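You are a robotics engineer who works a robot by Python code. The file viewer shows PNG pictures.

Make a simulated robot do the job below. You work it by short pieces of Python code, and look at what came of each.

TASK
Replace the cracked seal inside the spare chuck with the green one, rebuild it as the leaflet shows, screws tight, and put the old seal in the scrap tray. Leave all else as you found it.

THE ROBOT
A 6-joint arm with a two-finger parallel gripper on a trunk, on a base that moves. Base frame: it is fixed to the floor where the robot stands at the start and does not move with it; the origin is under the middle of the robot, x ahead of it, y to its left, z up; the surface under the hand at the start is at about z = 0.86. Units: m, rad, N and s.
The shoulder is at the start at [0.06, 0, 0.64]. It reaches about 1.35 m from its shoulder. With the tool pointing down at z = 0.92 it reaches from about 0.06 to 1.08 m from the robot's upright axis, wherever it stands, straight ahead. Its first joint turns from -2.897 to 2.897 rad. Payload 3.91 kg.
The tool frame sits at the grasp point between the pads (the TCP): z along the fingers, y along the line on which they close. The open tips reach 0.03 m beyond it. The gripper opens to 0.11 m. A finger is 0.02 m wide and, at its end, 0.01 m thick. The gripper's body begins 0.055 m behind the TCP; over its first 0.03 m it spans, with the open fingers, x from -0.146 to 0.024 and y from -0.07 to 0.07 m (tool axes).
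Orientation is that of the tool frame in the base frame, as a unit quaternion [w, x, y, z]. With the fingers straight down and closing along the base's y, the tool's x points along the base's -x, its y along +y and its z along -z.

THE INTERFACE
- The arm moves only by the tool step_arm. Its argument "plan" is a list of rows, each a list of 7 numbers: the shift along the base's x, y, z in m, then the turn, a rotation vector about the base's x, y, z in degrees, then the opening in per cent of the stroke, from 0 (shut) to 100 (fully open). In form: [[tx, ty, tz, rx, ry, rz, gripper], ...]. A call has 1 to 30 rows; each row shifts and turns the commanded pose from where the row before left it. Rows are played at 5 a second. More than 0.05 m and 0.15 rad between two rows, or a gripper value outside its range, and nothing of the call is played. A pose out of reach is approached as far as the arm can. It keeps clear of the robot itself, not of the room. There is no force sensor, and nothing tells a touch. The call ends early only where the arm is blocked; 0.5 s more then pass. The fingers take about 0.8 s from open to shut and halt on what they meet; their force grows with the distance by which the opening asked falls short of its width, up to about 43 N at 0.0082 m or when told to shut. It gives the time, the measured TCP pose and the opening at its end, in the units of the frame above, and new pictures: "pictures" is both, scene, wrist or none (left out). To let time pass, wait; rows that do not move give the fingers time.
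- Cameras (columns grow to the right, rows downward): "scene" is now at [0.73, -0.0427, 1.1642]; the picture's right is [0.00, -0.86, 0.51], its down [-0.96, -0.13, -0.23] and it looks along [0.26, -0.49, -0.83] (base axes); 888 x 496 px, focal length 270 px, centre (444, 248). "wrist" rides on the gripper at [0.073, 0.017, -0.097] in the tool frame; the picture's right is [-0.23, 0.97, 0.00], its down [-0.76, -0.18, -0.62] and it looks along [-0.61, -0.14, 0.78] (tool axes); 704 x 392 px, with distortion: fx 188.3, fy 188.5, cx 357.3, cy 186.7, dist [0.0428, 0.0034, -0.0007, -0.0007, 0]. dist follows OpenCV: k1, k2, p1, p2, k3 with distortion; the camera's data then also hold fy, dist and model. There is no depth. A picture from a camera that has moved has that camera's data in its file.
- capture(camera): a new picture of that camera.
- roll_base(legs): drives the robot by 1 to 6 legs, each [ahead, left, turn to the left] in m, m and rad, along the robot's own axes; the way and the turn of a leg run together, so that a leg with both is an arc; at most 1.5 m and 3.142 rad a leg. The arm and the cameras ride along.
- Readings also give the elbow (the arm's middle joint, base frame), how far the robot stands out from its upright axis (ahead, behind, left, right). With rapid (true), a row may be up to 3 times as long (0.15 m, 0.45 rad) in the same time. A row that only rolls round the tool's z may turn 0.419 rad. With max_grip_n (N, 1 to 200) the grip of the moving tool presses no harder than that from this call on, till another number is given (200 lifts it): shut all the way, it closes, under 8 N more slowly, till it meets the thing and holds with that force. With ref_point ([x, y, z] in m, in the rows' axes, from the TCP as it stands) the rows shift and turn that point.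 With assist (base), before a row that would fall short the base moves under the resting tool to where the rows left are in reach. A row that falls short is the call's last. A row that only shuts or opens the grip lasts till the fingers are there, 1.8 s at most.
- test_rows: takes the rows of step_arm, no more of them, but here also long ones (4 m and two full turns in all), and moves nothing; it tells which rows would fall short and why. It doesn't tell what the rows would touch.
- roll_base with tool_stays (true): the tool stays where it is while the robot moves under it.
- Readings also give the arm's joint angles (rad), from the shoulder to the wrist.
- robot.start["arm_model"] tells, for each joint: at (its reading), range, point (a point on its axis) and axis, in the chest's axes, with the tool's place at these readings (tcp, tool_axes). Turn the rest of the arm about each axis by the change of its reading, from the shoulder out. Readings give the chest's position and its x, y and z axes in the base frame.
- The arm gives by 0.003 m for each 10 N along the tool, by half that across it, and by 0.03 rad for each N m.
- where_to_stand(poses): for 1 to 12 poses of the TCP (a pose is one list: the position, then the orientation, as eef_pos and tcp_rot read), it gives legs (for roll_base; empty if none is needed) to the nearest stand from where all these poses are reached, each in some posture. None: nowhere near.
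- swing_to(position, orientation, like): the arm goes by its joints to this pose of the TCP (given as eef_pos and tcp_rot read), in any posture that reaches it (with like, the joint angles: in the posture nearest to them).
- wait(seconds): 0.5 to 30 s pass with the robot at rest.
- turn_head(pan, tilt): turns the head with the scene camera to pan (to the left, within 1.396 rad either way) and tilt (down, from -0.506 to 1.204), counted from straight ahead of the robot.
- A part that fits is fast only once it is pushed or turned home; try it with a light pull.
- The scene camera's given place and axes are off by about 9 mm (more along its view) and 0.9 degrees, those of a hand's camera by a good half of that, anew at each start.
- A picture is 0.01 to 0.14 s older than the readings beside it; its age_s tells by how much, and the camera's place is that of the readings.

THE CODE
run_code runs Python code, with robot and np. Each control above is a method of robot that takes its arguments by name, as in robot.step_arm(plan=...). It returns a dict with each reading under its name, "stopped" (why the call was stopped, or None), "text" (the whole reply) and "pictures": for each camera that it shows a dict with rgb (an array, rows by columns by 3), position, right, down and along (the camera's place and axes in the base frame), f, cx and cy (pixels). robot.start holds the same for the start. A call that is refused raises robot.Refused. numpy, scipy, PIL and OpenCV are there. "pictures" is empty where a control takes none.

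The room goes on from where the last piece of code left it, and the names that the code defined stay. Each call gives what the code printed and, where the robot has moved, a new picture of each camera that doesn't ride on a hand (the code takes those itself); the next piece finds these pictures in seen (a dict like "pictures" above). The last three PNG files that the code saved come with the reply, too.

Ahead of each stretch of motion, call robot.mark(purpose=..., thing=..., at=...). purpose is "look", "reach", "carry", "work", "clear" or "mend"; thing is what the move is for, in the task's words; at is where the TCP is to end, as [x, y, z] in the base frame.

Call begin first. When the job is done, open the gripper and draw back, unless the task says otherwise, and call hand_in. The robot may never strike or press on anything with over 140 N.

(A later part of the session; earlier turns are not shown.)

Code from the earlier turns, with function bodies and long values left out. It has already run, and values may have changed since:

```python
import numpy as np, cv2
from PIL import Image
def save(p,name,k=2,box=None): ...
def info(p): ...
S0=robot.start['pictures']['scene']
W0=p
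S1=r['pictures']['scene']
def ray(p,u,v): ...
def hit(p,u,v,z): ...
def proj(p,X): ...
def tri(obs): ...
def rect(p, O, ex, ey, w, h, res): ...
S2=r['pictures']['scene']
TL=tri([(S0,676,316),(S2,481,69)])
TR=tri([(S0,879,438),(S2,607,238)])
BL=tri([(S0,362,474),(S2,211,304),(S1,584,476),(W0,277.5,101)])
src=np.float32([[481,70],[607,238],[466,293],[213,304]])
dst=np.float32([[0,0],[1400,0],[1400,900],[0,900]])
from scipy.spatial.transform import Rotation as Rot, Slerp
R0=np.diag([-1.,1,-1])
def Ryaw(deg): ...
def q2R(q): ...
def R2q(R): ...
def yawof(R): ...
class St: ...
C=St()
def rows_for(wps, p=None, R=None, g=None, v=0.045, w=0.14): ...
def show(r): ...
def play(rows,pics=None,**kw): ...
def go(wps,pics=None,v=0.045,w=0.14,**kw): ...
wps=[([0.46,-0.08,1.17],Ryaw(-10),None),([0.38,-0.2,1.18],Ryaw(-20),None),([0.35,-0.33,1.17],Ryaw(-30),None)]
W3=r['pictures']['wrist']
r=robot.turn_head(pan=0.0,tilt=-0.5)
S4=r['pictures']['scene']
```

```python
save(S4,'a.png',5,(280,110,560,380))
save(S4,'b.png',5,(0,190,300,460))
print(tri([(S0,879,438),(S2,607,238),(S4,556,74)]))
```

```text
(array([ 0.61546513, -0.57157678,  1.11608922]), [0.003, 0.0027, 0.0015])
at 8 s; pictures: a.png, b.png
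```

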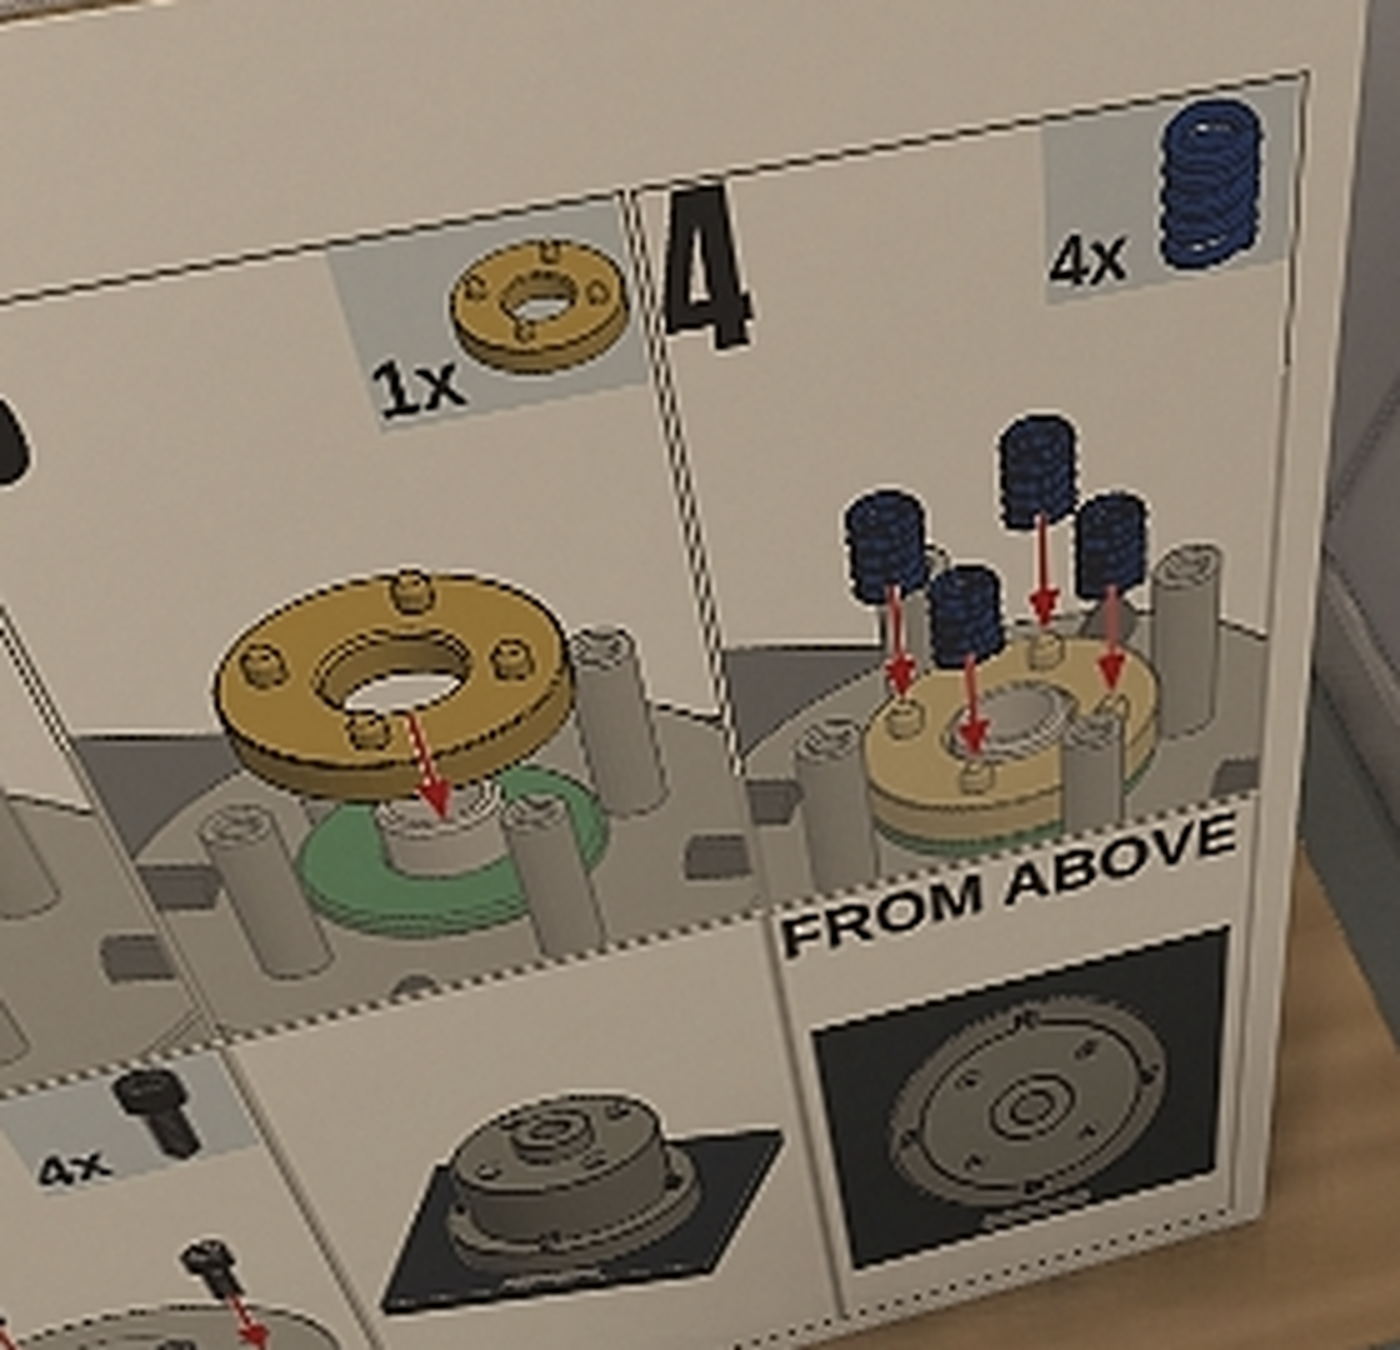

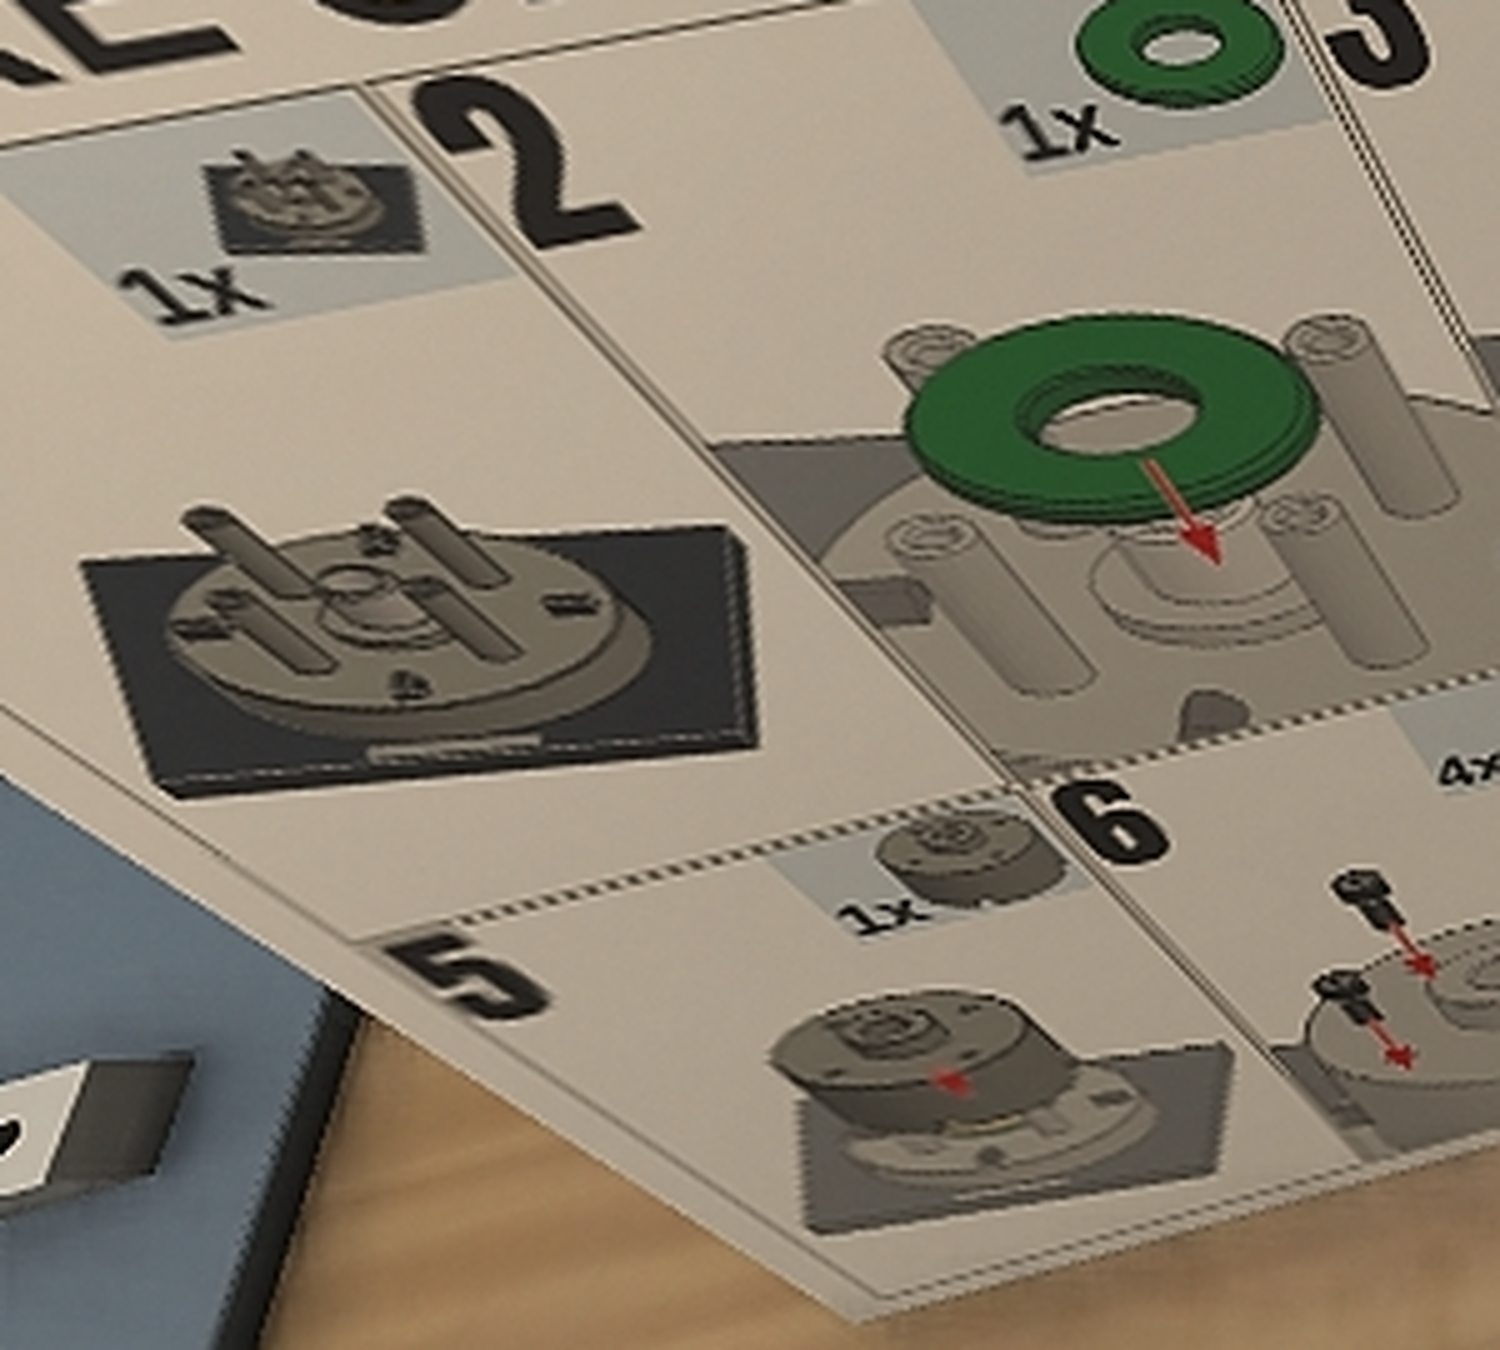

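```python
th=np.radians(-13.8); A=np.array([np.cos(th),np.sin(th),0]); B=np.array([-np.sin(th),np.cos(th),0])
def ab(X): return np.round([X@A,X@B,X[2]],3)
for p_,u,v in [(S1,0,360),(S1,400,482),(W0,350,72),(W0,100,46),(W0,600,74),(W3,310,170),(W3,600,10),(S4,582,371),(S4,230,488)]:
    print(ab(hit(p_,u,v,0.85)))
print('shelf')
for z in (0.0,0.1,0.2,0.4,0.5):
    print(z,ab(hit(W0,238,41,z)),ab(hit(W0,474,54,z)),ab(hit(W3,340,95,z)),ab(hit(W3,336,121,z)))
```

```text
[0.561 0.615 0.85 ]
[0.557 0.183 0.85 ]
[0.55  0.134 0.85 ]
[ 0.534 -0.227  0.85 ]
[0.558 0.529 0.85 ]
[ 0.532 -0.444  0.85 ]
[0.523 0.129 0.85 ]
[ 0.546 -0.454  0.85 ]
[ 0.549 -0.04   0.85 ]
shelf
0.0 [ 0.552 -0.444  0.   ] [0.587 0.749 0.   ] [ 0.551 -0.435  0.   ] [ 0.671 -0.544 -0.   ]
0.1 [ 0.548 -0.395  0.1  ] [0.58  0.699 0.1  ] [ 0.535 -0.417  0.1  ] [ 0.646 -0.517  0.1  ]
0.2 [ 0.544 -0.347  0.2  ] [0.573 0.649 0.2  ] [ 0.52  -0.398  0.2  ] [ 0.621 -0.49   0.2  ]
0.4 [ 0.535 -0.25   0.4  ] [0.559 0.55  0.4  ] [ 0.489 -0.361  0.4  ] [ 0.571 -0.436  0.4  ]
0.5 [ 0.531 -0.201  0.5  ] [0.552 0.5   0.5  ] [ 0.473 -0.343  0.5  ] [ 0.545 -0.409  0.5  ]
at 8 s; pictures: none, as the robot has not moved
```

```python
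d=np.array([0.285,0.411]); t=-0.42
Rm=np.array([[np.cos(-t/2),-np.sin(-t/2)],[np.sin(-t/2),np.cos(-t/2)]])
v=Rm@d*(t/2)/np.sin(t/2); print(v)
robot.mark(purpose='reach',thing='hex key',at=[0.472,-0.031,1.17])
r=robot.roll_base(legs=[[float(v[0]),float(v[1]),t]])
print(r['text']); S5=r['pictures']['scene']; print(info(S5))
C.p=np.array(r['eef_pos']); C.R=q2R(r['tcp_rot'])
```

```text
[0.19448813 0.46479046]
clock: 11.2
eef_pos: [0.475, -0.0215, 1.1694]
tcp_rot: [-0.002, 0.451, 0.893, 0.001]
opening: 0.1102
joint angles: [0.852, -0.23, 0.0, 1.613, 0.0, 1.761, -0.328]
elbow: [0.3159, 0.484, 1.23]
robot x, y, heading: [0.2858, 0.4242, -0.413]
stands out: [0.508, 0.305, 0.305, 0.443]
chest position: [0.3419, 0.3962, 0.6395]
chest axes: [[0.916, -0.4012, -0.0015], [0.4012, 0.916, 0.0007], [0.0011, -0.0012, 1.0]]
head pan, tilt: [0.0, -0.501]
{'position': [0.5685, -0.1473, 1.2205], 'right': [-0.805, -0.5932, -0.0004], 'down': [-0.5214, 0.7078, -0.4766], 'along': [0.283, -0.3835, -0.8791], 'f': 270.1, 'cx': 444.0, 'cy': 248.0, 'age_s': 0.032}
at 11 s; pictures: scene
```

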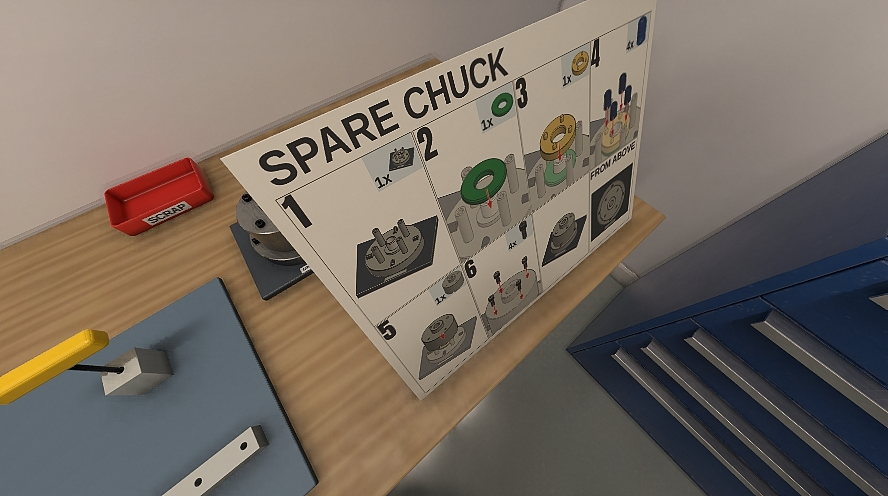

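```python
import pickle
V={}
def keep(name,r,extra=None):
    for k,p in r['pictures'].items():
        rr=r if 'eef_pos' in r else C.last
        q=dict(p); q['tcp']=np.array(rr['eef_pos']); q['R']=q2R(rr['tcp_rot']); q['head']=rr['head pan, tilt']; q['cam']=k; q['open']=rr['opening']; q['cp']=C.p.copy(); q['cR']=C.R.copy()
        V[k[0]+name]=q
    pickle.dump(V,open('V.pkl','wb'))
keep('5',r); C.last=r
r=robot.turn_head(pan=0.0,tilt=0.3); C.last=r
C.R=Ryaw(yawof(C.R))
robot.mark(purpose='reach',thing='hex key',at=[0.72,0.10,1.13])
r=go([([0.60,0.07,1.16],Ryaw(-50),85),([0.74,0.10,1.13],Ryaw(-50),70)],'both'); keep('6',r); print(r['text'])
save(V['w6'],'a.png',2);save(V['s6'],'b.png',2)
```

```text
t 14.9 pos [0.7388, 0.098, 1.1315] err [-1.2 -2.   1.5] yaw -49.90 zax [-4.5e-03 -1.0e-04 -1.0e+00] open 0.0772 q [0.232, -0.154, 0.0, 1.616, 0.0, 1.679, 0.227] stopped None
clock: 14.9
eef_pos: [0.7388, 0.098, 1.1315]
tcp_rot: [-0.002, 0.422, 0.907, -0.001]
opening: 0.0772
joint angles: [0.232, -0.154, 0.0, 1.616, 0.0, 1.679, 0.227]
elbow: [0.3068, 0.4273, 1.2343]
joints allow a turn about the tool's z of: [2.793, -3.142]
robot x, y, heading: [0.2857, 0.4242, -0.413]
stands out: [0.663, 0.305, 0.305, 0.305]
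chest position: [0.3423, 0.3963, 0.6394]
chest axes: [[0.916, -0.4012, -0.0022], [0.4012, 0.916, 0.0003], [0.0019, -0.0011, 1.0]]
head pan, tilt: [0.0, 0.3]
at 15 s; pictures: scene, a.png, b.png
```

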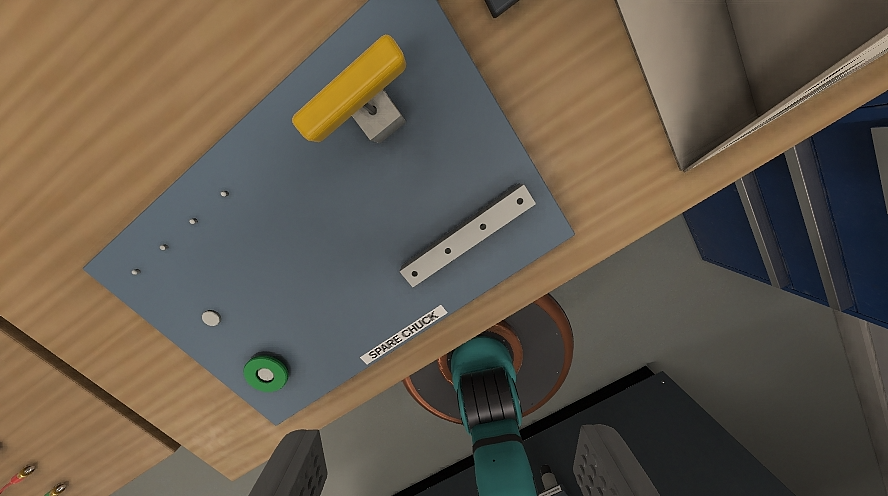

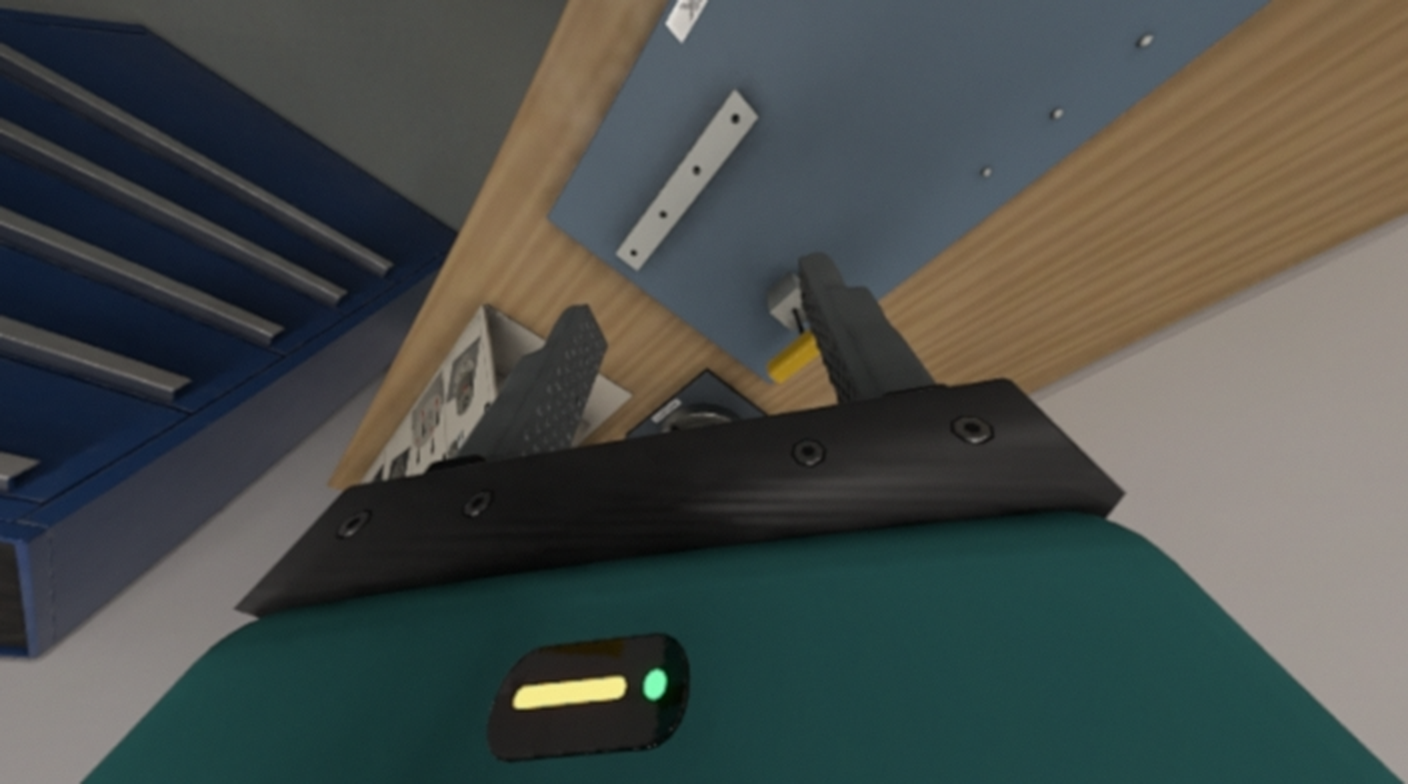

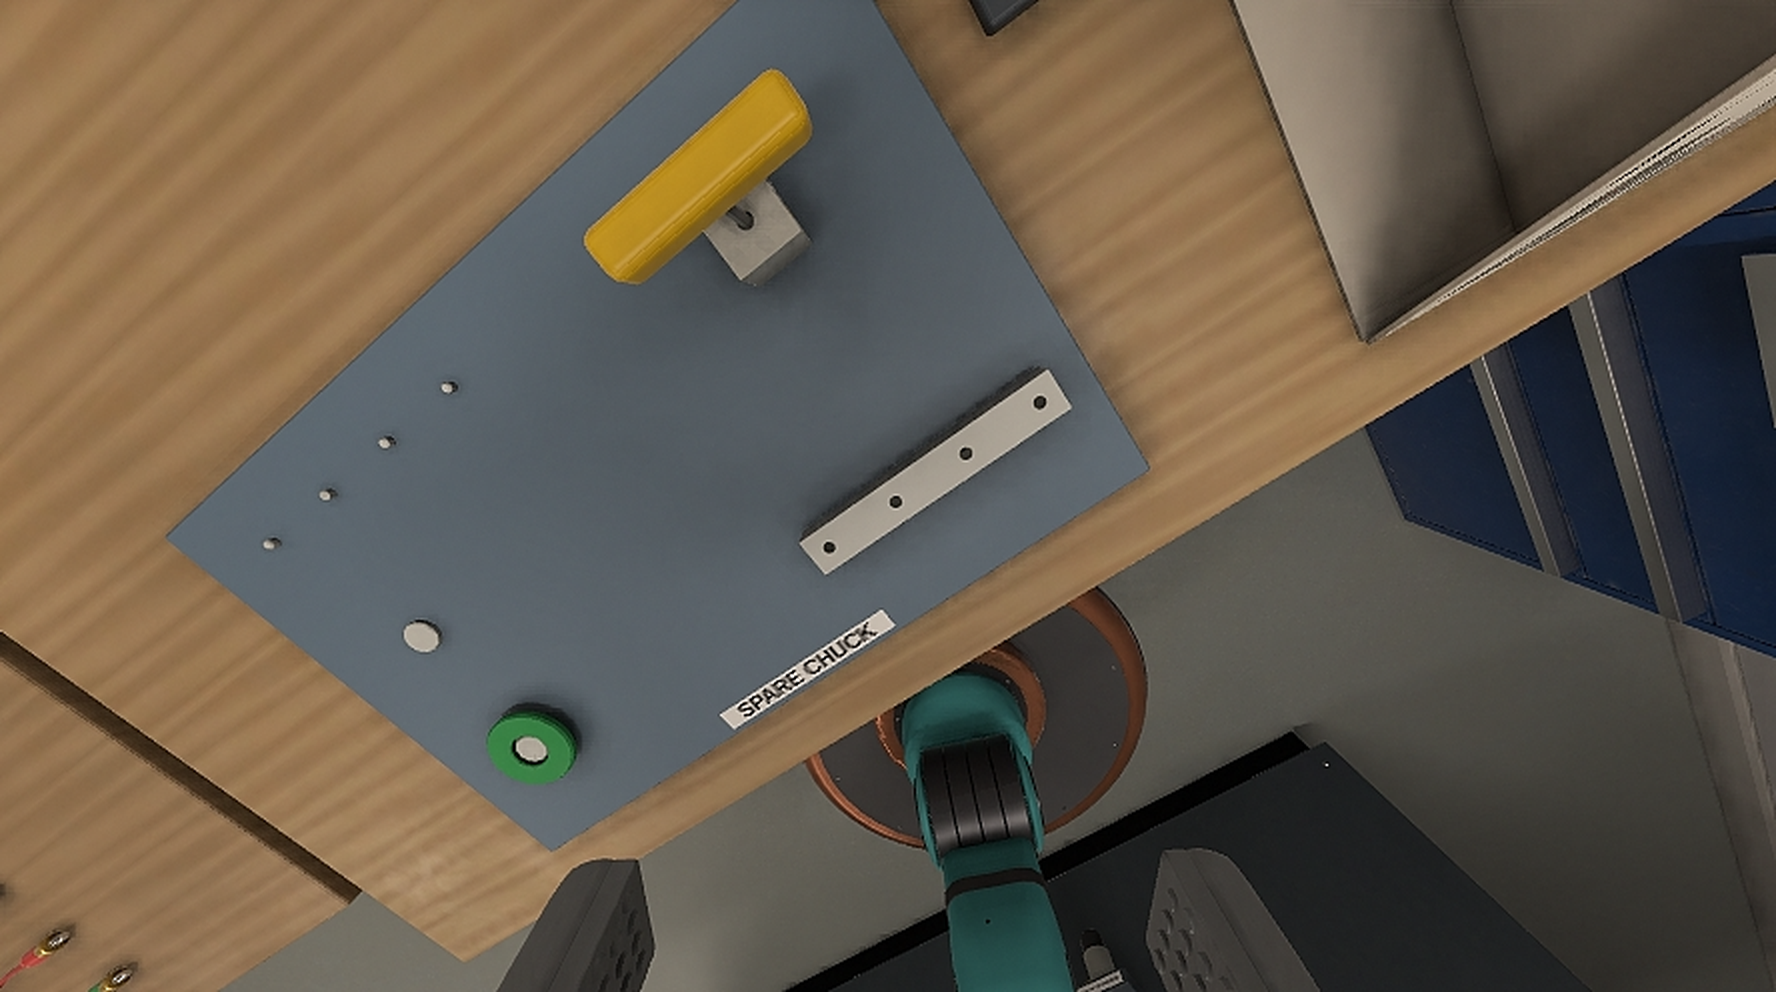

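```python
S6=V['s6']; W6=V['w6']; print(info(S6))
print('hole',tri([(S0,189,147),(S1,407,184),(S6,372,110),(S5,120,369)]))
print('endR',tri([(S0,234,118),(S1,443,149),(S6,392,43),(S5,98,335)]))
print('endL',tri([(S0,65,39),(S1,352,130),(S6,299,127)]))
print('rack4',tri([(S0,197,353),(S1,434,343),(S6,520,201),(S5,243,446),(W6,316.5,126)]))
print('rack1',tri([(S1,301,309),(S6,414.5,274),(W6,367.5,59)]))
print('matNR',tri([(S1,451,431),(S0,207,461),(W0,353.5,110),(S6,575,234),(S5,320,483)]))
print('pin4',tri([(S1,278,137),(S6,224,194),(W6,492.5,86)]))
```

```text
{'position': [0.7893, 0.039, 1.1557], 'right': [-0.7655, -0.6435, 0.0005], 'down': [-0.6143, 0.731, 0.297], 'along': [-0.1915, 0.227, -0.9549], 'f': 270.1, 'cx': 444.0, 'cy': 248.0, 'age_s': 0.045, 'tcp': [0.7388, 0.098, 1.1315], 'R': [[-0.6441, 0.7649, -0.0045], [0.7649, 0.6441, -0.0001], [0.0028, -0.0035, -1.0]], 'head': [0.0, 0.3], 'cam': 'scene', 'open': 0.0772, 'cp': [0.74, 0.1, 1.13], 'cR': [[-0.6428, 0.766, 0.0], [0.766, 0.6428, 0.0], [0.0, 0.0, -1.0]]}
hole (array([0.86635818, 0.04215788, 0.89821838]), [0.0028, 0.001, 0.0029, 0.0013])
endR (array([0.86120269, 0.00446435, 0.96034606]), [0.0023, 0.0033, 0.002, 0.003])
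endL (array([0.87849305, 0.0799137 , 0.96344969]), [0.001, 0.0024, 0.003])
rack4 (array([0.7055806 , 0.01292818, 0.87724824]), [0.0037, 0.0043, 0.0036, 0.0025, 0.008])
rack1 (array([0.73817257, 0.14695256, 0.87631202]), [0.004, 0.0029, 0.0047])
matNR (array([ 0.62450125, -0.00476835,  0.85229712]), [0.003, 0.0029, 0.005, 0.0054, 0.0012])
pin4 (array([0.94228911, 0.20502334, 0.87176557]), [0.0026, 0.0031, 0.0037])
at 15 s; pictures: none, as the robot has not moved
```

```python
robot.mark(purpose='reach',thing='hex key',at=[0.87,0.042,1.03])
r=go([([0.83,0.06,1.09],Ryaw(-80),55)],'both'); keep('7',r)
r=go([([0.87,0.042,1.03],Ryaw(-103),45)],'both'); keep('8',r)
save(V['s7'],'a.png',2);save(V['s8'],'b.png',2);save(V['w8'],'c.png',2)
```

```text
t 16.2 pos [0.8318, 0.0601, 1.0896] err [ 1.8  0.1 -0.4] yaw -80.18 zax [-0.0033  0.0054 -1.    ] open 0.0601 q [0.194, 0.0, 0.0, 1.538, 0.002, 1.604, 0.794] stopped None
t 17.3 pos [0.8705, 0.0425, 1.0281] err [ 0.5  0.5 -1.9] yaw -103.07 zax [-9.0e-04  4.4e-03 -1.0e+00] open 0.0491 q [0.182, 0.066, 0.0, 1.576, 0.003, 1.501, 1.204] stopped None
at 17 s; pictures: scene, a.png, b.png, c.png
```

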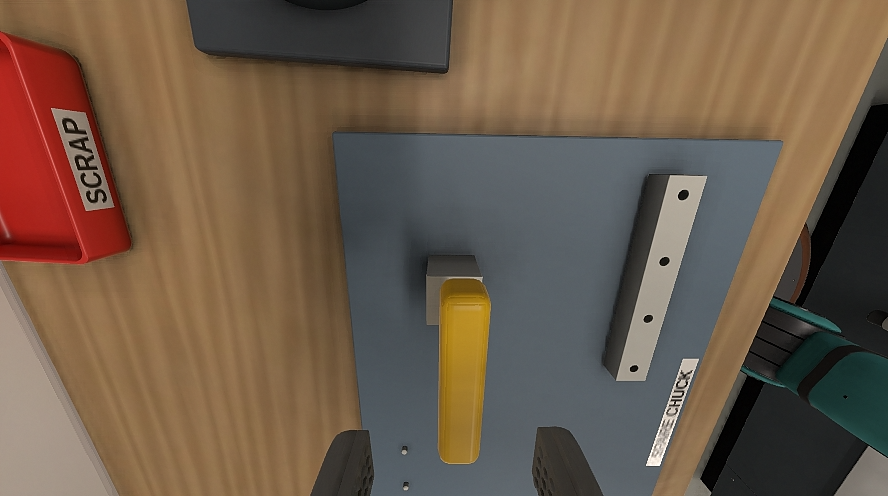

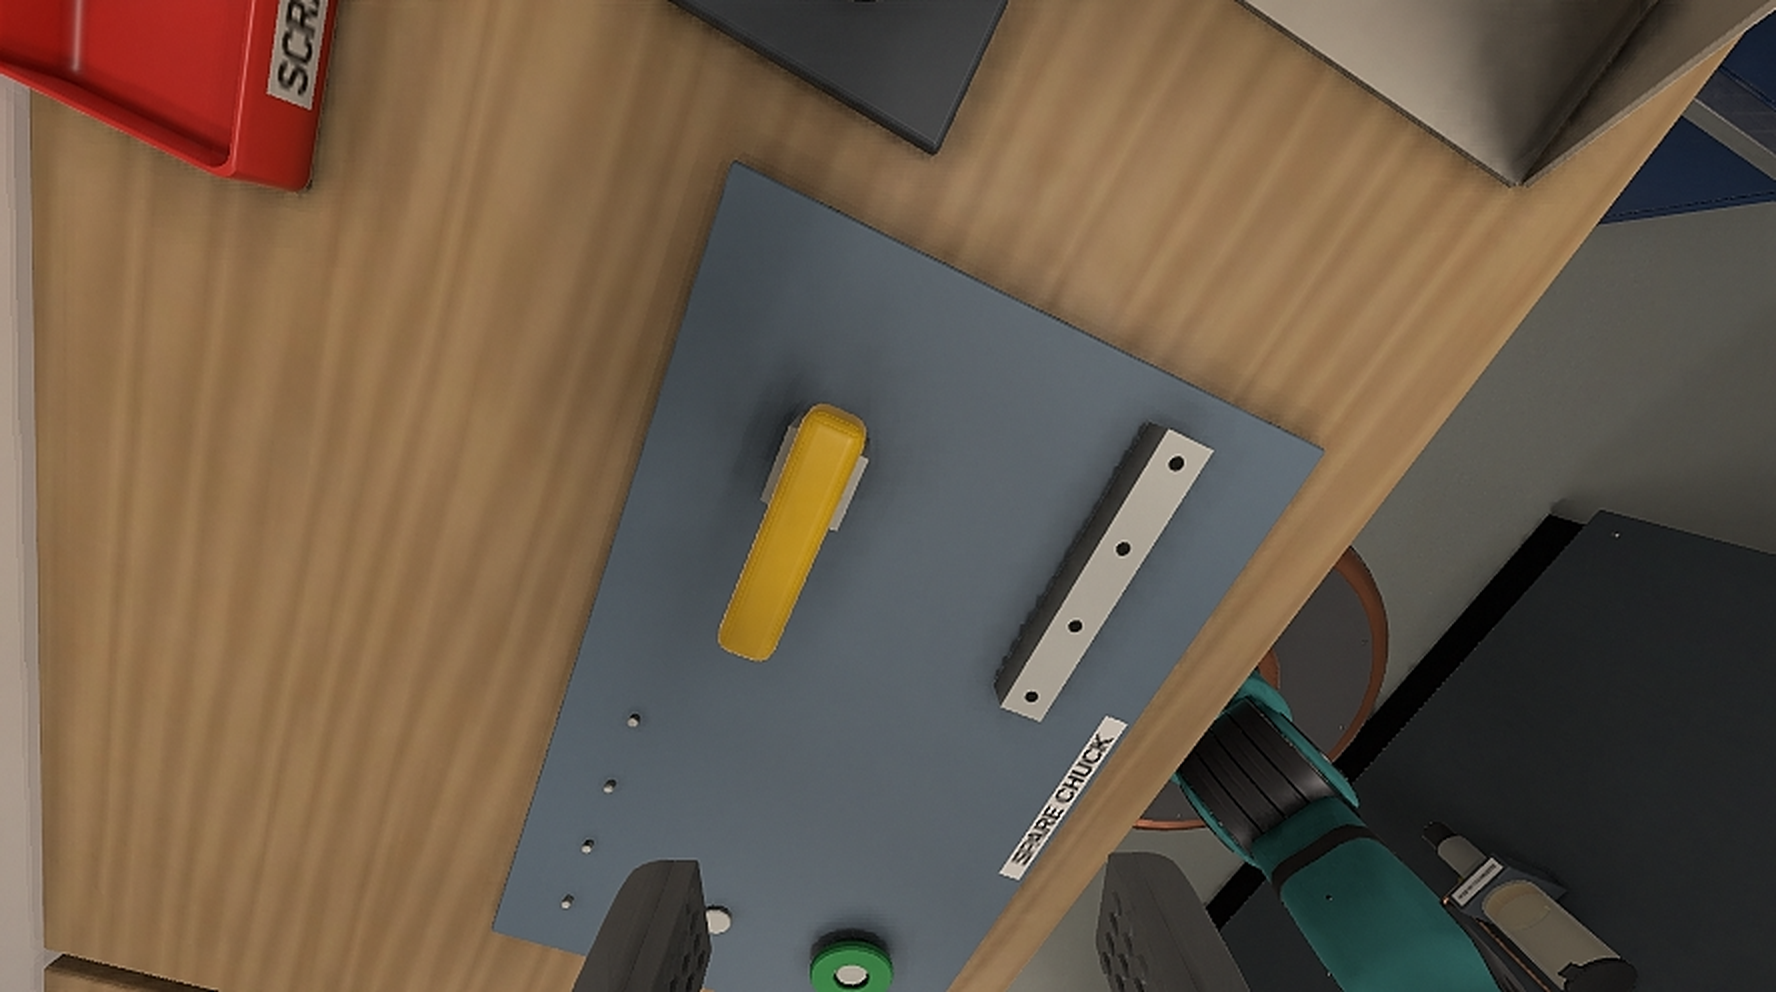

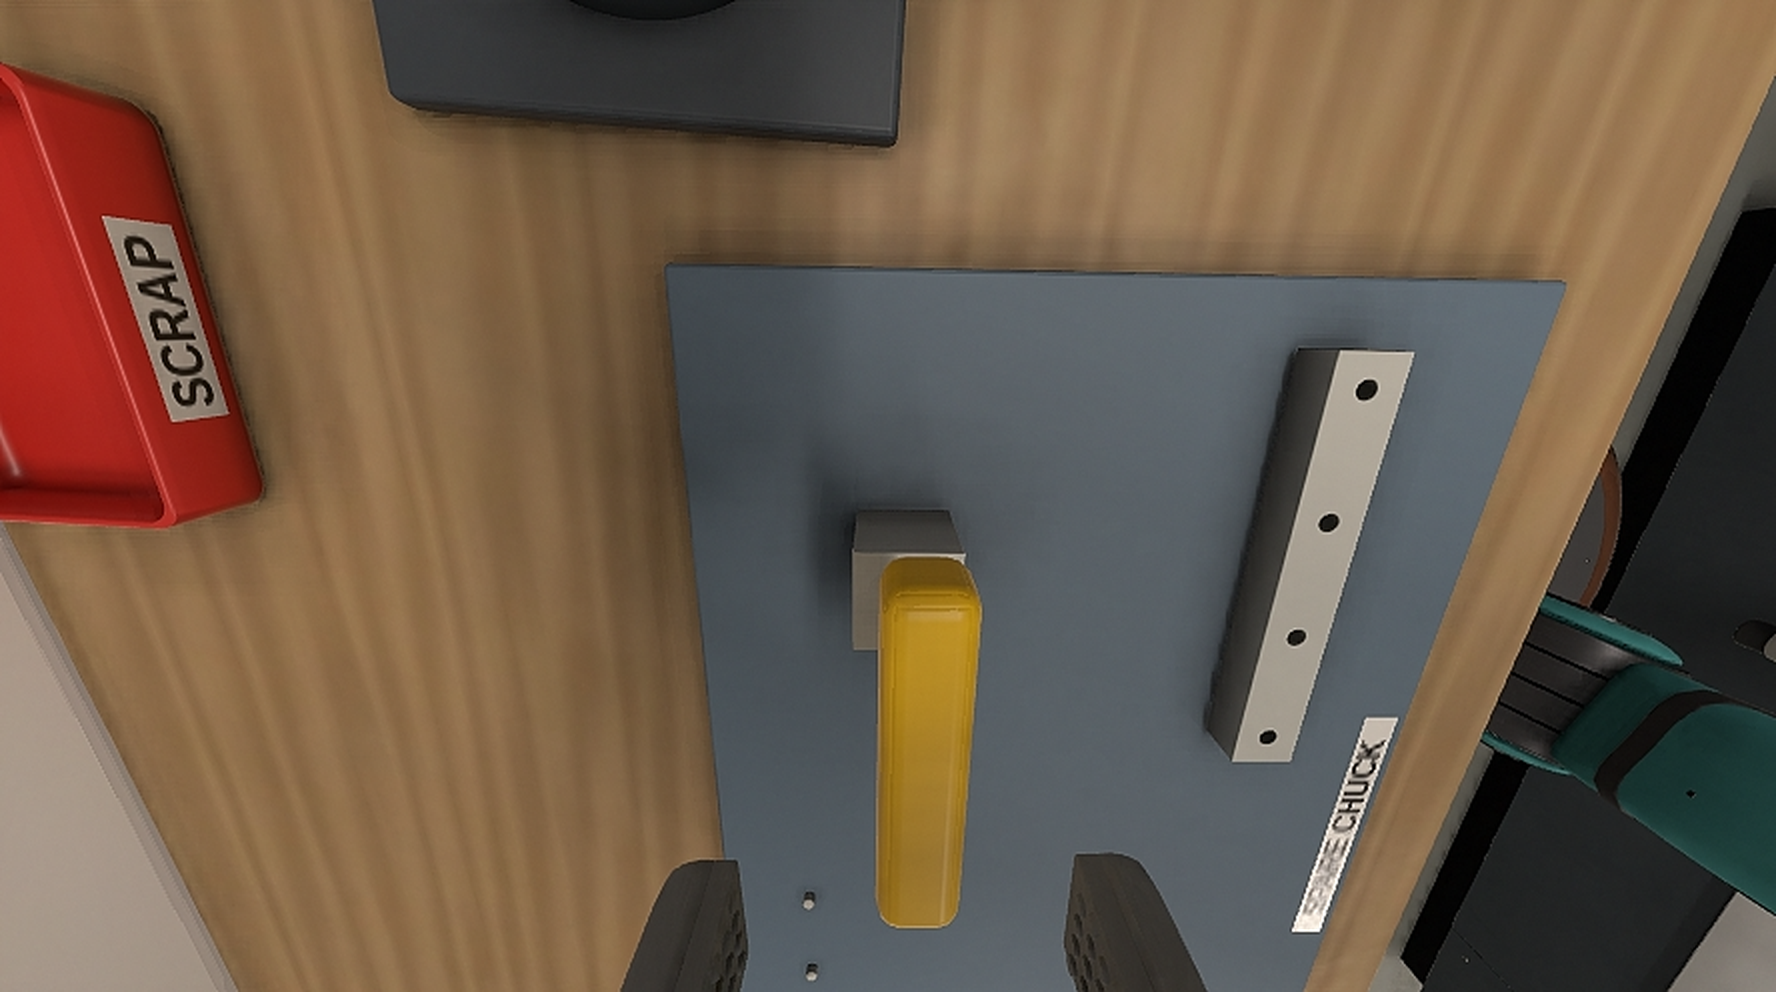

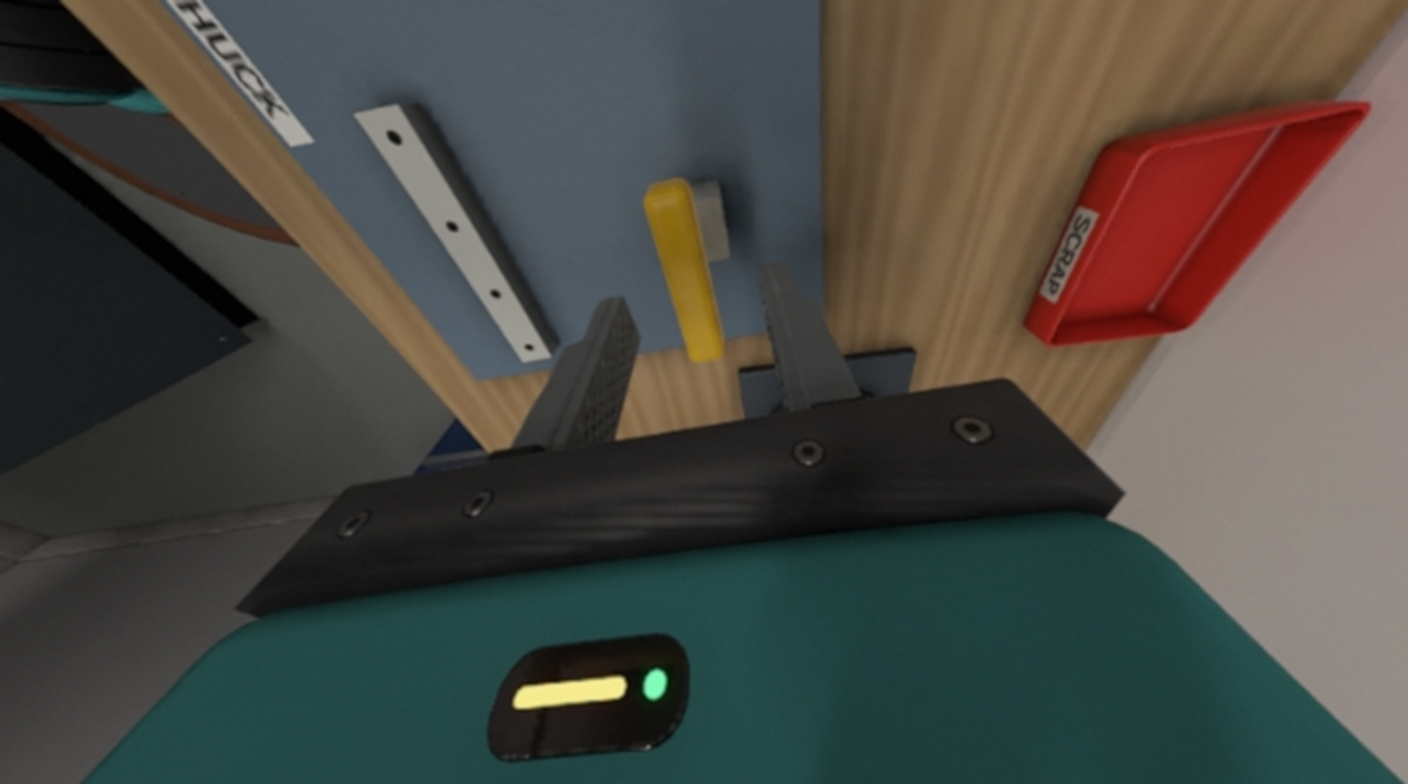

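```python
from scipy.optimize import least_squares
for n,p_ in dict(s0=S0,s1=S1,s2=S2,w0=W0,w3=W3,s4=S4).items():
    q=dict(p_); q['cam']='scene' if n[0]=='s' else 'wrist'; q['early']=True; V[n]=q
def gray(p): return p['rgb'].astype(np.float32).mean(2)
def blob(p,u,v,rad,sign):
    g=gray(p)*sign; H,W_=g.shape
    for it in range(3):
        x0,y0=int(round(u)),int(round(v)); r_=int(np.ceil(rad))+1
        if x0-r_<0 or y0-r_<0 or x0+r_>=W_ or y0+r_>=H: return None
        P=g[y0-r_:y0+r_+1,x0-r_:x0+r_+1]; yy,xx=np.mgrid[y0-r_:y0+r_+1,x0-r_:x0+r_+1]
        rr=np.hypot(xx-u,yy-v); m=rr<=rad
        bg=np.median(P[(rr>rad-1.2)&m]); pk=np.percentile(P[m],97)
        w=np.clip((P-bg)/(pk-bg+1e-6)-0.3,0,0.4)*m
        u,v=(w*xx).sum()/w.sum(),(w*yy).sum()/w.sum()
    return float(u),float(v)
def corner(p,u,v,win=4):
    g=cv2.GaussianBlur(gray(p),(0,0),0.6)
    c=cv2.cornerSubPix(g,np.float32([[[u,v]]]),(win,win),(-1,-1),(3,40,0.01))[0,0]; return float(c[0]),float(c[1])
raw={
'h1':dict(s1=(301,309),s6=(414.5,274),s7=(516,348),s8=(634,368.5),w6=(367.5,59),w8=(197,68.5)),
'h2':dict(s0=(20,325),s1=(344.5,320),s6=(447.5,251),s7=(537.5,313),s8=(648,318.5),w6=(348,85),w8=(226,113),w0=(416.5,154.5)),
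'h3':dict(s0=(117,340.5),s1=(389,332),s6=(483,227),s7=(561.5,274),s8=(664.5,261),w6=(331.5,107),w8=(247.5,146.5),w0=(393.5,154),s5=(198,482)),
'h4':dict(s0=(197,353),s1=(434,343),s6=(520,201),s7=(588,232),s8=(683,195),w6=(316.5,126),w8=(264.5,173.5),w0=(370.5,153.5),s5=(243,446)),
'p1':dict(s1=(166,113),s6=(134.5,272),s7=(283,451.5)),
'p2':dict(s1=(202,120.5),s6=(162.5,247),s7=(293,423.5),w6=(573,20)),
'p3':dict(s1=(240,129),s6=(192,221),s7=(304.5,393.5),s8=(405.5,486.5),w6=(528.5,56.5)),
'p4':dict(s1=(278,137),s6=(223.5,194),s7=(316,360.5),s8=(404.5,451),w6=(493,86)),
'peg':dict(s1=(144,179),s6=(210.5,318)),
'speg':dict(s1=(89.5,254),s6=(265,374.5),s7=(425.5,487),w0=(566,154)),
'cNR':dict(s1=(451,431),s6=(575,234),s7=(662,225),s8=(783,141.5),w0=(353.5,110),w6=(275,109),w8=(239,190)),
'cFR':dict(s1=(507,161),s0=(340,158),s7=(367,80),s8=(334,133.5)),
'cFL':dict(s1=(150,84),s6=(83,269),s7=(246,464)),
'cNL':dict(s1=(5,307),s6=(277,425),w0=(638,111)),
'r1':dict(s1=(286,319),s6=(413,287),s7=(520,360.5),s8=(645.5,381),w6=(367.5,44.5),w8=(177,57)),
'r2':dict(s0=(208,373),s1=(444,359),s6=(536,203),s7=(607,225.5),s8=(707,176),w6=(308,127),w8=(261,181),w0=(364.5,147.5)),
'l1':dict(s1=(280,378.5),s6=(447,311.5),s7=(564,362),s8=(699,359),w8=(145,73.5),w6=(341,21),w0=(449,122)),
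'l2':dict(s1=(158,346),s6=(366,364.5),s7=(508.5,440),s8=(660,466.5)),
}
del raw['l1']
OBS=[]
for n,d_ in raw.items():
    for vn,(u,v) in d_.items():
        p_=V[vn]
        if n[0]=='h': uv=blob(p_,u,v,{'s0':13,'s8':8.5,'w8':6}.get(vn,6 if vn[0]=='s' else 4.5),-1); sg=0.25
        elif n in('peg','speg'): uv=blob(p_,u,v,12,1); sg=0.5
        elif n[0]=='p': uv=blob(p_,u,v,4.5,1); sg=0.4
        else: uv=corner(p_,u,v); sg=0.7
        if uv is None: continue
        if np.hypot(uv[0]-u,uv[1]-v)>2: print('moved',n,vn,uv,(u,v)); continue
        OBS.append((n,vn,uv[0],uv[1],sg))
def axes(p): 
    M=np.stack([p['right'],p['down'],p['along']],1).astype(float); U,_,Vt=np.linalg.svd(M); return U@Vt
def corr(p,c,dv=None,eb=None):
    M=axes(p); o=np.array(p['position'],float)
    o=o+M@c[:3]; M=M@Rot.from_rotvec(c[3:6]).as_matrix()
    if dv is not None:
        piv=p.get('tcp',o); Q=Rot.from_rotvec(dv[3:]).as_matrix(); o=piv+Q@(o-piv)+dv[:3]; M=Q@M
    if eb is not None and p.get('early'):
        Q=Rot.from_euler('z',eb[2]).as_matrix(); o=Q@o+[eb[0],eb[1],0]; M=Q@M
    q=dict(p); q['position']=o; q['right'],q['down'],q['along']=M.T
    if len(c)>6: q['cx']=p['cx']+c[6]; q['cy']=p['cy']+c[7]; q['f']=p['f']*(1+c[8]); q['fy']=p.get('fy',p['f'])*(1+c[8])
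    return q
def bundle(OBS,extra=None,sp=0.0003,sr=0.0012,verbose=True):
    pts=sorted({o[0] for o in OBS}); vs=sorted({o[1] for o in OBS}); ks=sorted({v[1:] for v in vs})
    X0=np.array([tri([(V[o[1]],o[2],o[3]) for o in OBS if o[0]==n])[0] for n in pts])
    byv={vn:[o for o in OBS if o[1]==vn] for vn in vs}
    idx={vn:np.array([pts.index(o[0]) for o in byv[vn]]) for vn in vs}
    uvs={vn:np.array([o[2:5] for o in byv[vn]]) for vn in vs}
    def un(x): return x[:9],x[9:18],x[18:21],x[21:21+6*len(ks)].reshape(-1,6),x[21+6*len(ks):].reshape(-1,3)
    pr=np.array([.006,.006,.008,.012,.012,.012,1,1,.003])
    def f(x):
        cs,cw,eb,dv,X=un(x); out=[]
        for vn in vs:
            q=corr(V[vn],cs if vn[0]=='s' else cw,dv[ks.index(vn[1:])],eb)
            out.append(((proj(q,X[idx[vn]])-uvs[vn][:,:2])/uvs[vn][:,2:]).ravel())
        out+= [cs/pr,cw/pr,eb/[.003,.003,.003],(dv/([sp]*3+[sr]*3)).ravel()]
        if extra: out.append(extra(cs,cw,dict(zip(pts,X))))
        return np.concatenate(out)
    x0=np.concatenate([np.zeros(21+6*len(ks)),X0.ravel()])
    sol=least_squares(f,x0,loss='soft_l1',f_scale=2,x_scale='jac')
    cs,cw,eb,dv,X=un(sol.x); sd=np.sqrt(np.diag(np.linalg.inv(sol.jac.T@sol.jac)))
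    if verbose:
        print('cost',sol.cost,'n',len(sol.fun)-len(x0))
        print('cs',np.round(cs*([1000]*6+[1,1,1000]),2),'+-',np.round(sd[:9]*([1000]*6+[1,1,1000]),2)); print('cw',np.round(cw*([1000]*6+[1,1,1000]),2),'+-',np.round(sd[9:15]*1000,2)); print('eb',np.round(eb*1000,2))
        for k,d_ in zip(ks,dv): print(k,np.round(d_*1000,2))
        for vn in vs:
            q=corr(V[vn],cs if vn[0]=='s' else cw,dv[ks.index(vn[1:])],eb); e=proj(q,X[idx[vn]])-uvs[vn][:,:2]
            print(vn,'rms %.2f'%np.sqrt((e**2).mean()),[(byv[vn][i][0],np.round(e[i],1).tolist()) for i in range(len(e)) if np.abs(e[i]).max()>1.2])
        for n,x_ in zip(pts,X): print(n,np.round(x_,4))
    return cs,cw,eb,dict(zip(ks,dv)),dict(zip(pts,X))
cs,cw,eb,DV,PT=bundle(OBS)
```

```text
moved p1 s1 (164.5961692151341, 111.34066944616343) (166, 113)
moved cNL s1 (2.5139598846435547, 307.6280517578125) (5, 307)
moved cNL w0 (640.0281372070312, 111.93367767333984) (638, 111)
cost 19.534764945999882 n 121
cs [-2.16 -2.56 -8.47 -4.72  8.39 10.05  0.38 -0.29  0.79] +- [1.06 0.74 0.9  1.5  1.75 1.68 0.73 0.7  2.28]
cw [ 6.59  1.02  1.17 -6.93 10.72 -0.3   0.25 -1.16  0.56] +- [1.47 1.21 1.56 4.64 2.58 1.96]
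eb [ 0.57  1.01 -0.81]
0 [ 0.14  0.11  0.02  0.32 -0.64  0.28]
1 [-0.14 -0.1   0.07  0.12  0.09  0.12]
5 [ 0.04 -0.01  0.04  0.06 -0.32 -0.05]
6 [-0.03 -0.04  0.01 -0.33  0.38 -0.42]
7 [-0.16  0.14 -0.03  0.3   0.72  0.72]
8 [ 0.14 -0.1  -0.1  -0.18 -0.71 -0.14]
s0 rms 0.09 []
s1 rms 0.28 []
s5 rms 0.08 []
s6 rms 0.14 []
s7 rms 0.32 []
s8 rms 0.12 []
w0 rms 0.61 [('cNR', [1.3, 1.6])]
w6 rms 0.17 []
w8 rms 0.24 []
cFL [1.0439 0.3979 0.8622]
cFR [ 0.9173 -0.0744  0.8706]
cNL [0.6832 1.0721 0.4502]
cNR [0.6293 0.     0.8695]
h1 [0.7428 0.1457 0.887 ]
h2 [0.7314 0.1019 0.8871]
h3 [0.7201 0.0583 0.8872]
h4 [0.7089 0.0146 0.8874]
l2 [0.7088 0.2948 0.8688]
p1 [0.9889 0.3537 0.8721]
p2 [0.9751 0.3032 0.8735]
p3 [0.9626 0.2549 0.8734]
p4 [0.9501 0.2062 0.8733]
peg [0.8953 0.355  0.8726]
r1 [0.7343 0.1601 0.887 ]
r2 [0.6945 0.006  0.8874]
speg [0.8034 0.3804 0.8788]
at 17 s; pictures: none, as the robot has not moved
```

```python
OBS=[o for o in OBS if o[0]!='cNL']
def cam(vn):
    return corr(V[vn],cs if vn[0]=='s' else cw,DV.get(vn[1:]),eb)
def tcam(vn):
    # camera in the tool frame
    p_=corr(V[vn],cs if vn[0]=='s' else cw); R=V[vn]['R']; q=dict(p_)
    q['position']=R.T@(p_['position']-V[vn]['tcp'])
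    for k in('right','down','along'): q[k]=R.T@p_[k]
    return q
def overlay(p_,curves,name,k=4,box=None,gain=1.0):
    box=box or (0,0,p_['rgb'].shape[1],p_['rgb'].shape[0]); box=[int(b) for b in box]
    im=Image.fromarray(p_['rgb']).crop(box); im=np.array(im.resize((im.width*k,im.height*k),Image.BICUBIC))
    if gain!=1: im=(255*(im/255.)**(1/gain)).astype(np.uint8)
    cols=[(255,0,0),(0,255,255),(255,0,255),(0,255,0),(255,255,0)]
    for i,c in enumerate(curves):
        uv=(proj(p_,np.atleast_2d(c))-box[:2]+0.5)*k-0.5
        for a in uv:
            if np.all(np.abs(a)<1e4): cv2.circle(im,(int(round(a[0])),int(round(a[1]))),1 if len(uv)>8 else 3,cols[i%5],-1)
    if name: Image.fromarray(im).save(name)
    return im
for vn in('s6','s7','s8','w8'): print(vn,{k:np.round(tcam(vn)[k],4) for k in('position','right','along')})
def fing(o): return [np.array([[x,s*(o/2+t),z] for x in(-.01,.01) for t in(0,.01) for z in (0.03,)]) for s in(1,-1)]
overlay(tcam('s8'),fing(0.0491),'a.png',5,(300,380,620,496),1.5)
overlay(tcam('w8'),fing(0.0491),'b.png',8,(260,70,440,220),1.5)
for vn,pts in dict(s6=[(319,430),(582,425)],s7=[(349,430.3),(553,425.6)],s8=[(368,430.3),(537,426.3)]).items():
    o=V[vn]['open']
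    for (u,v),s in zip(pts,(1,-1)):
        O,d=ray(tcam(vn),u,v); print(vn,o/2,np.round(O+d*(0.03-O[2])/d[2],4))
```

```text
s6 {'position': array([-0.0825,  0.0027, -0.0318]), 'right': array([ 0.0079, -0.9999, -0.008 ]), 'along': array([ 0.2989, -0.0053,  0.9543])}
s7 {'position': array([-0.0841,  0.0017, -0.0314]), 'right': array([ 0.0072, -0.9999, -0.009 ]), 'along': array([ 0.2974, -0.0065,  0.9547])}
s8 {'position': array([-0.0847,  0.0023, -0.0319]), 'right': array([ 0.0074, -0.9999, -0.011 ]), 'along': array([ 0.2999, -0.0083,  0.9539])}
w8 {'position': array([ 0.0685,  0.0221, -0.0981]), 'right': array([-0.2198,  0.9755, -0.0089]), 'along': array([-0.6148, -0.1314,  0.7777])}
s6 0.0386 [-0.0059  0.0407  0.03  ]
s6 0.0386 [-0.0065 -0.0389  0.03  ]
s7 0.03005 [-0.0079  0.0303  0.03  ]
s7 0.03005 [-0.0086 -0.031   0.03  ]
s8 0.02455 [-0.0074  0.0253  0.03  ]
s8 0.02455 [-0.008 -0.026  0.03 ]
at 17 s; pictures: a.png, b.png
```

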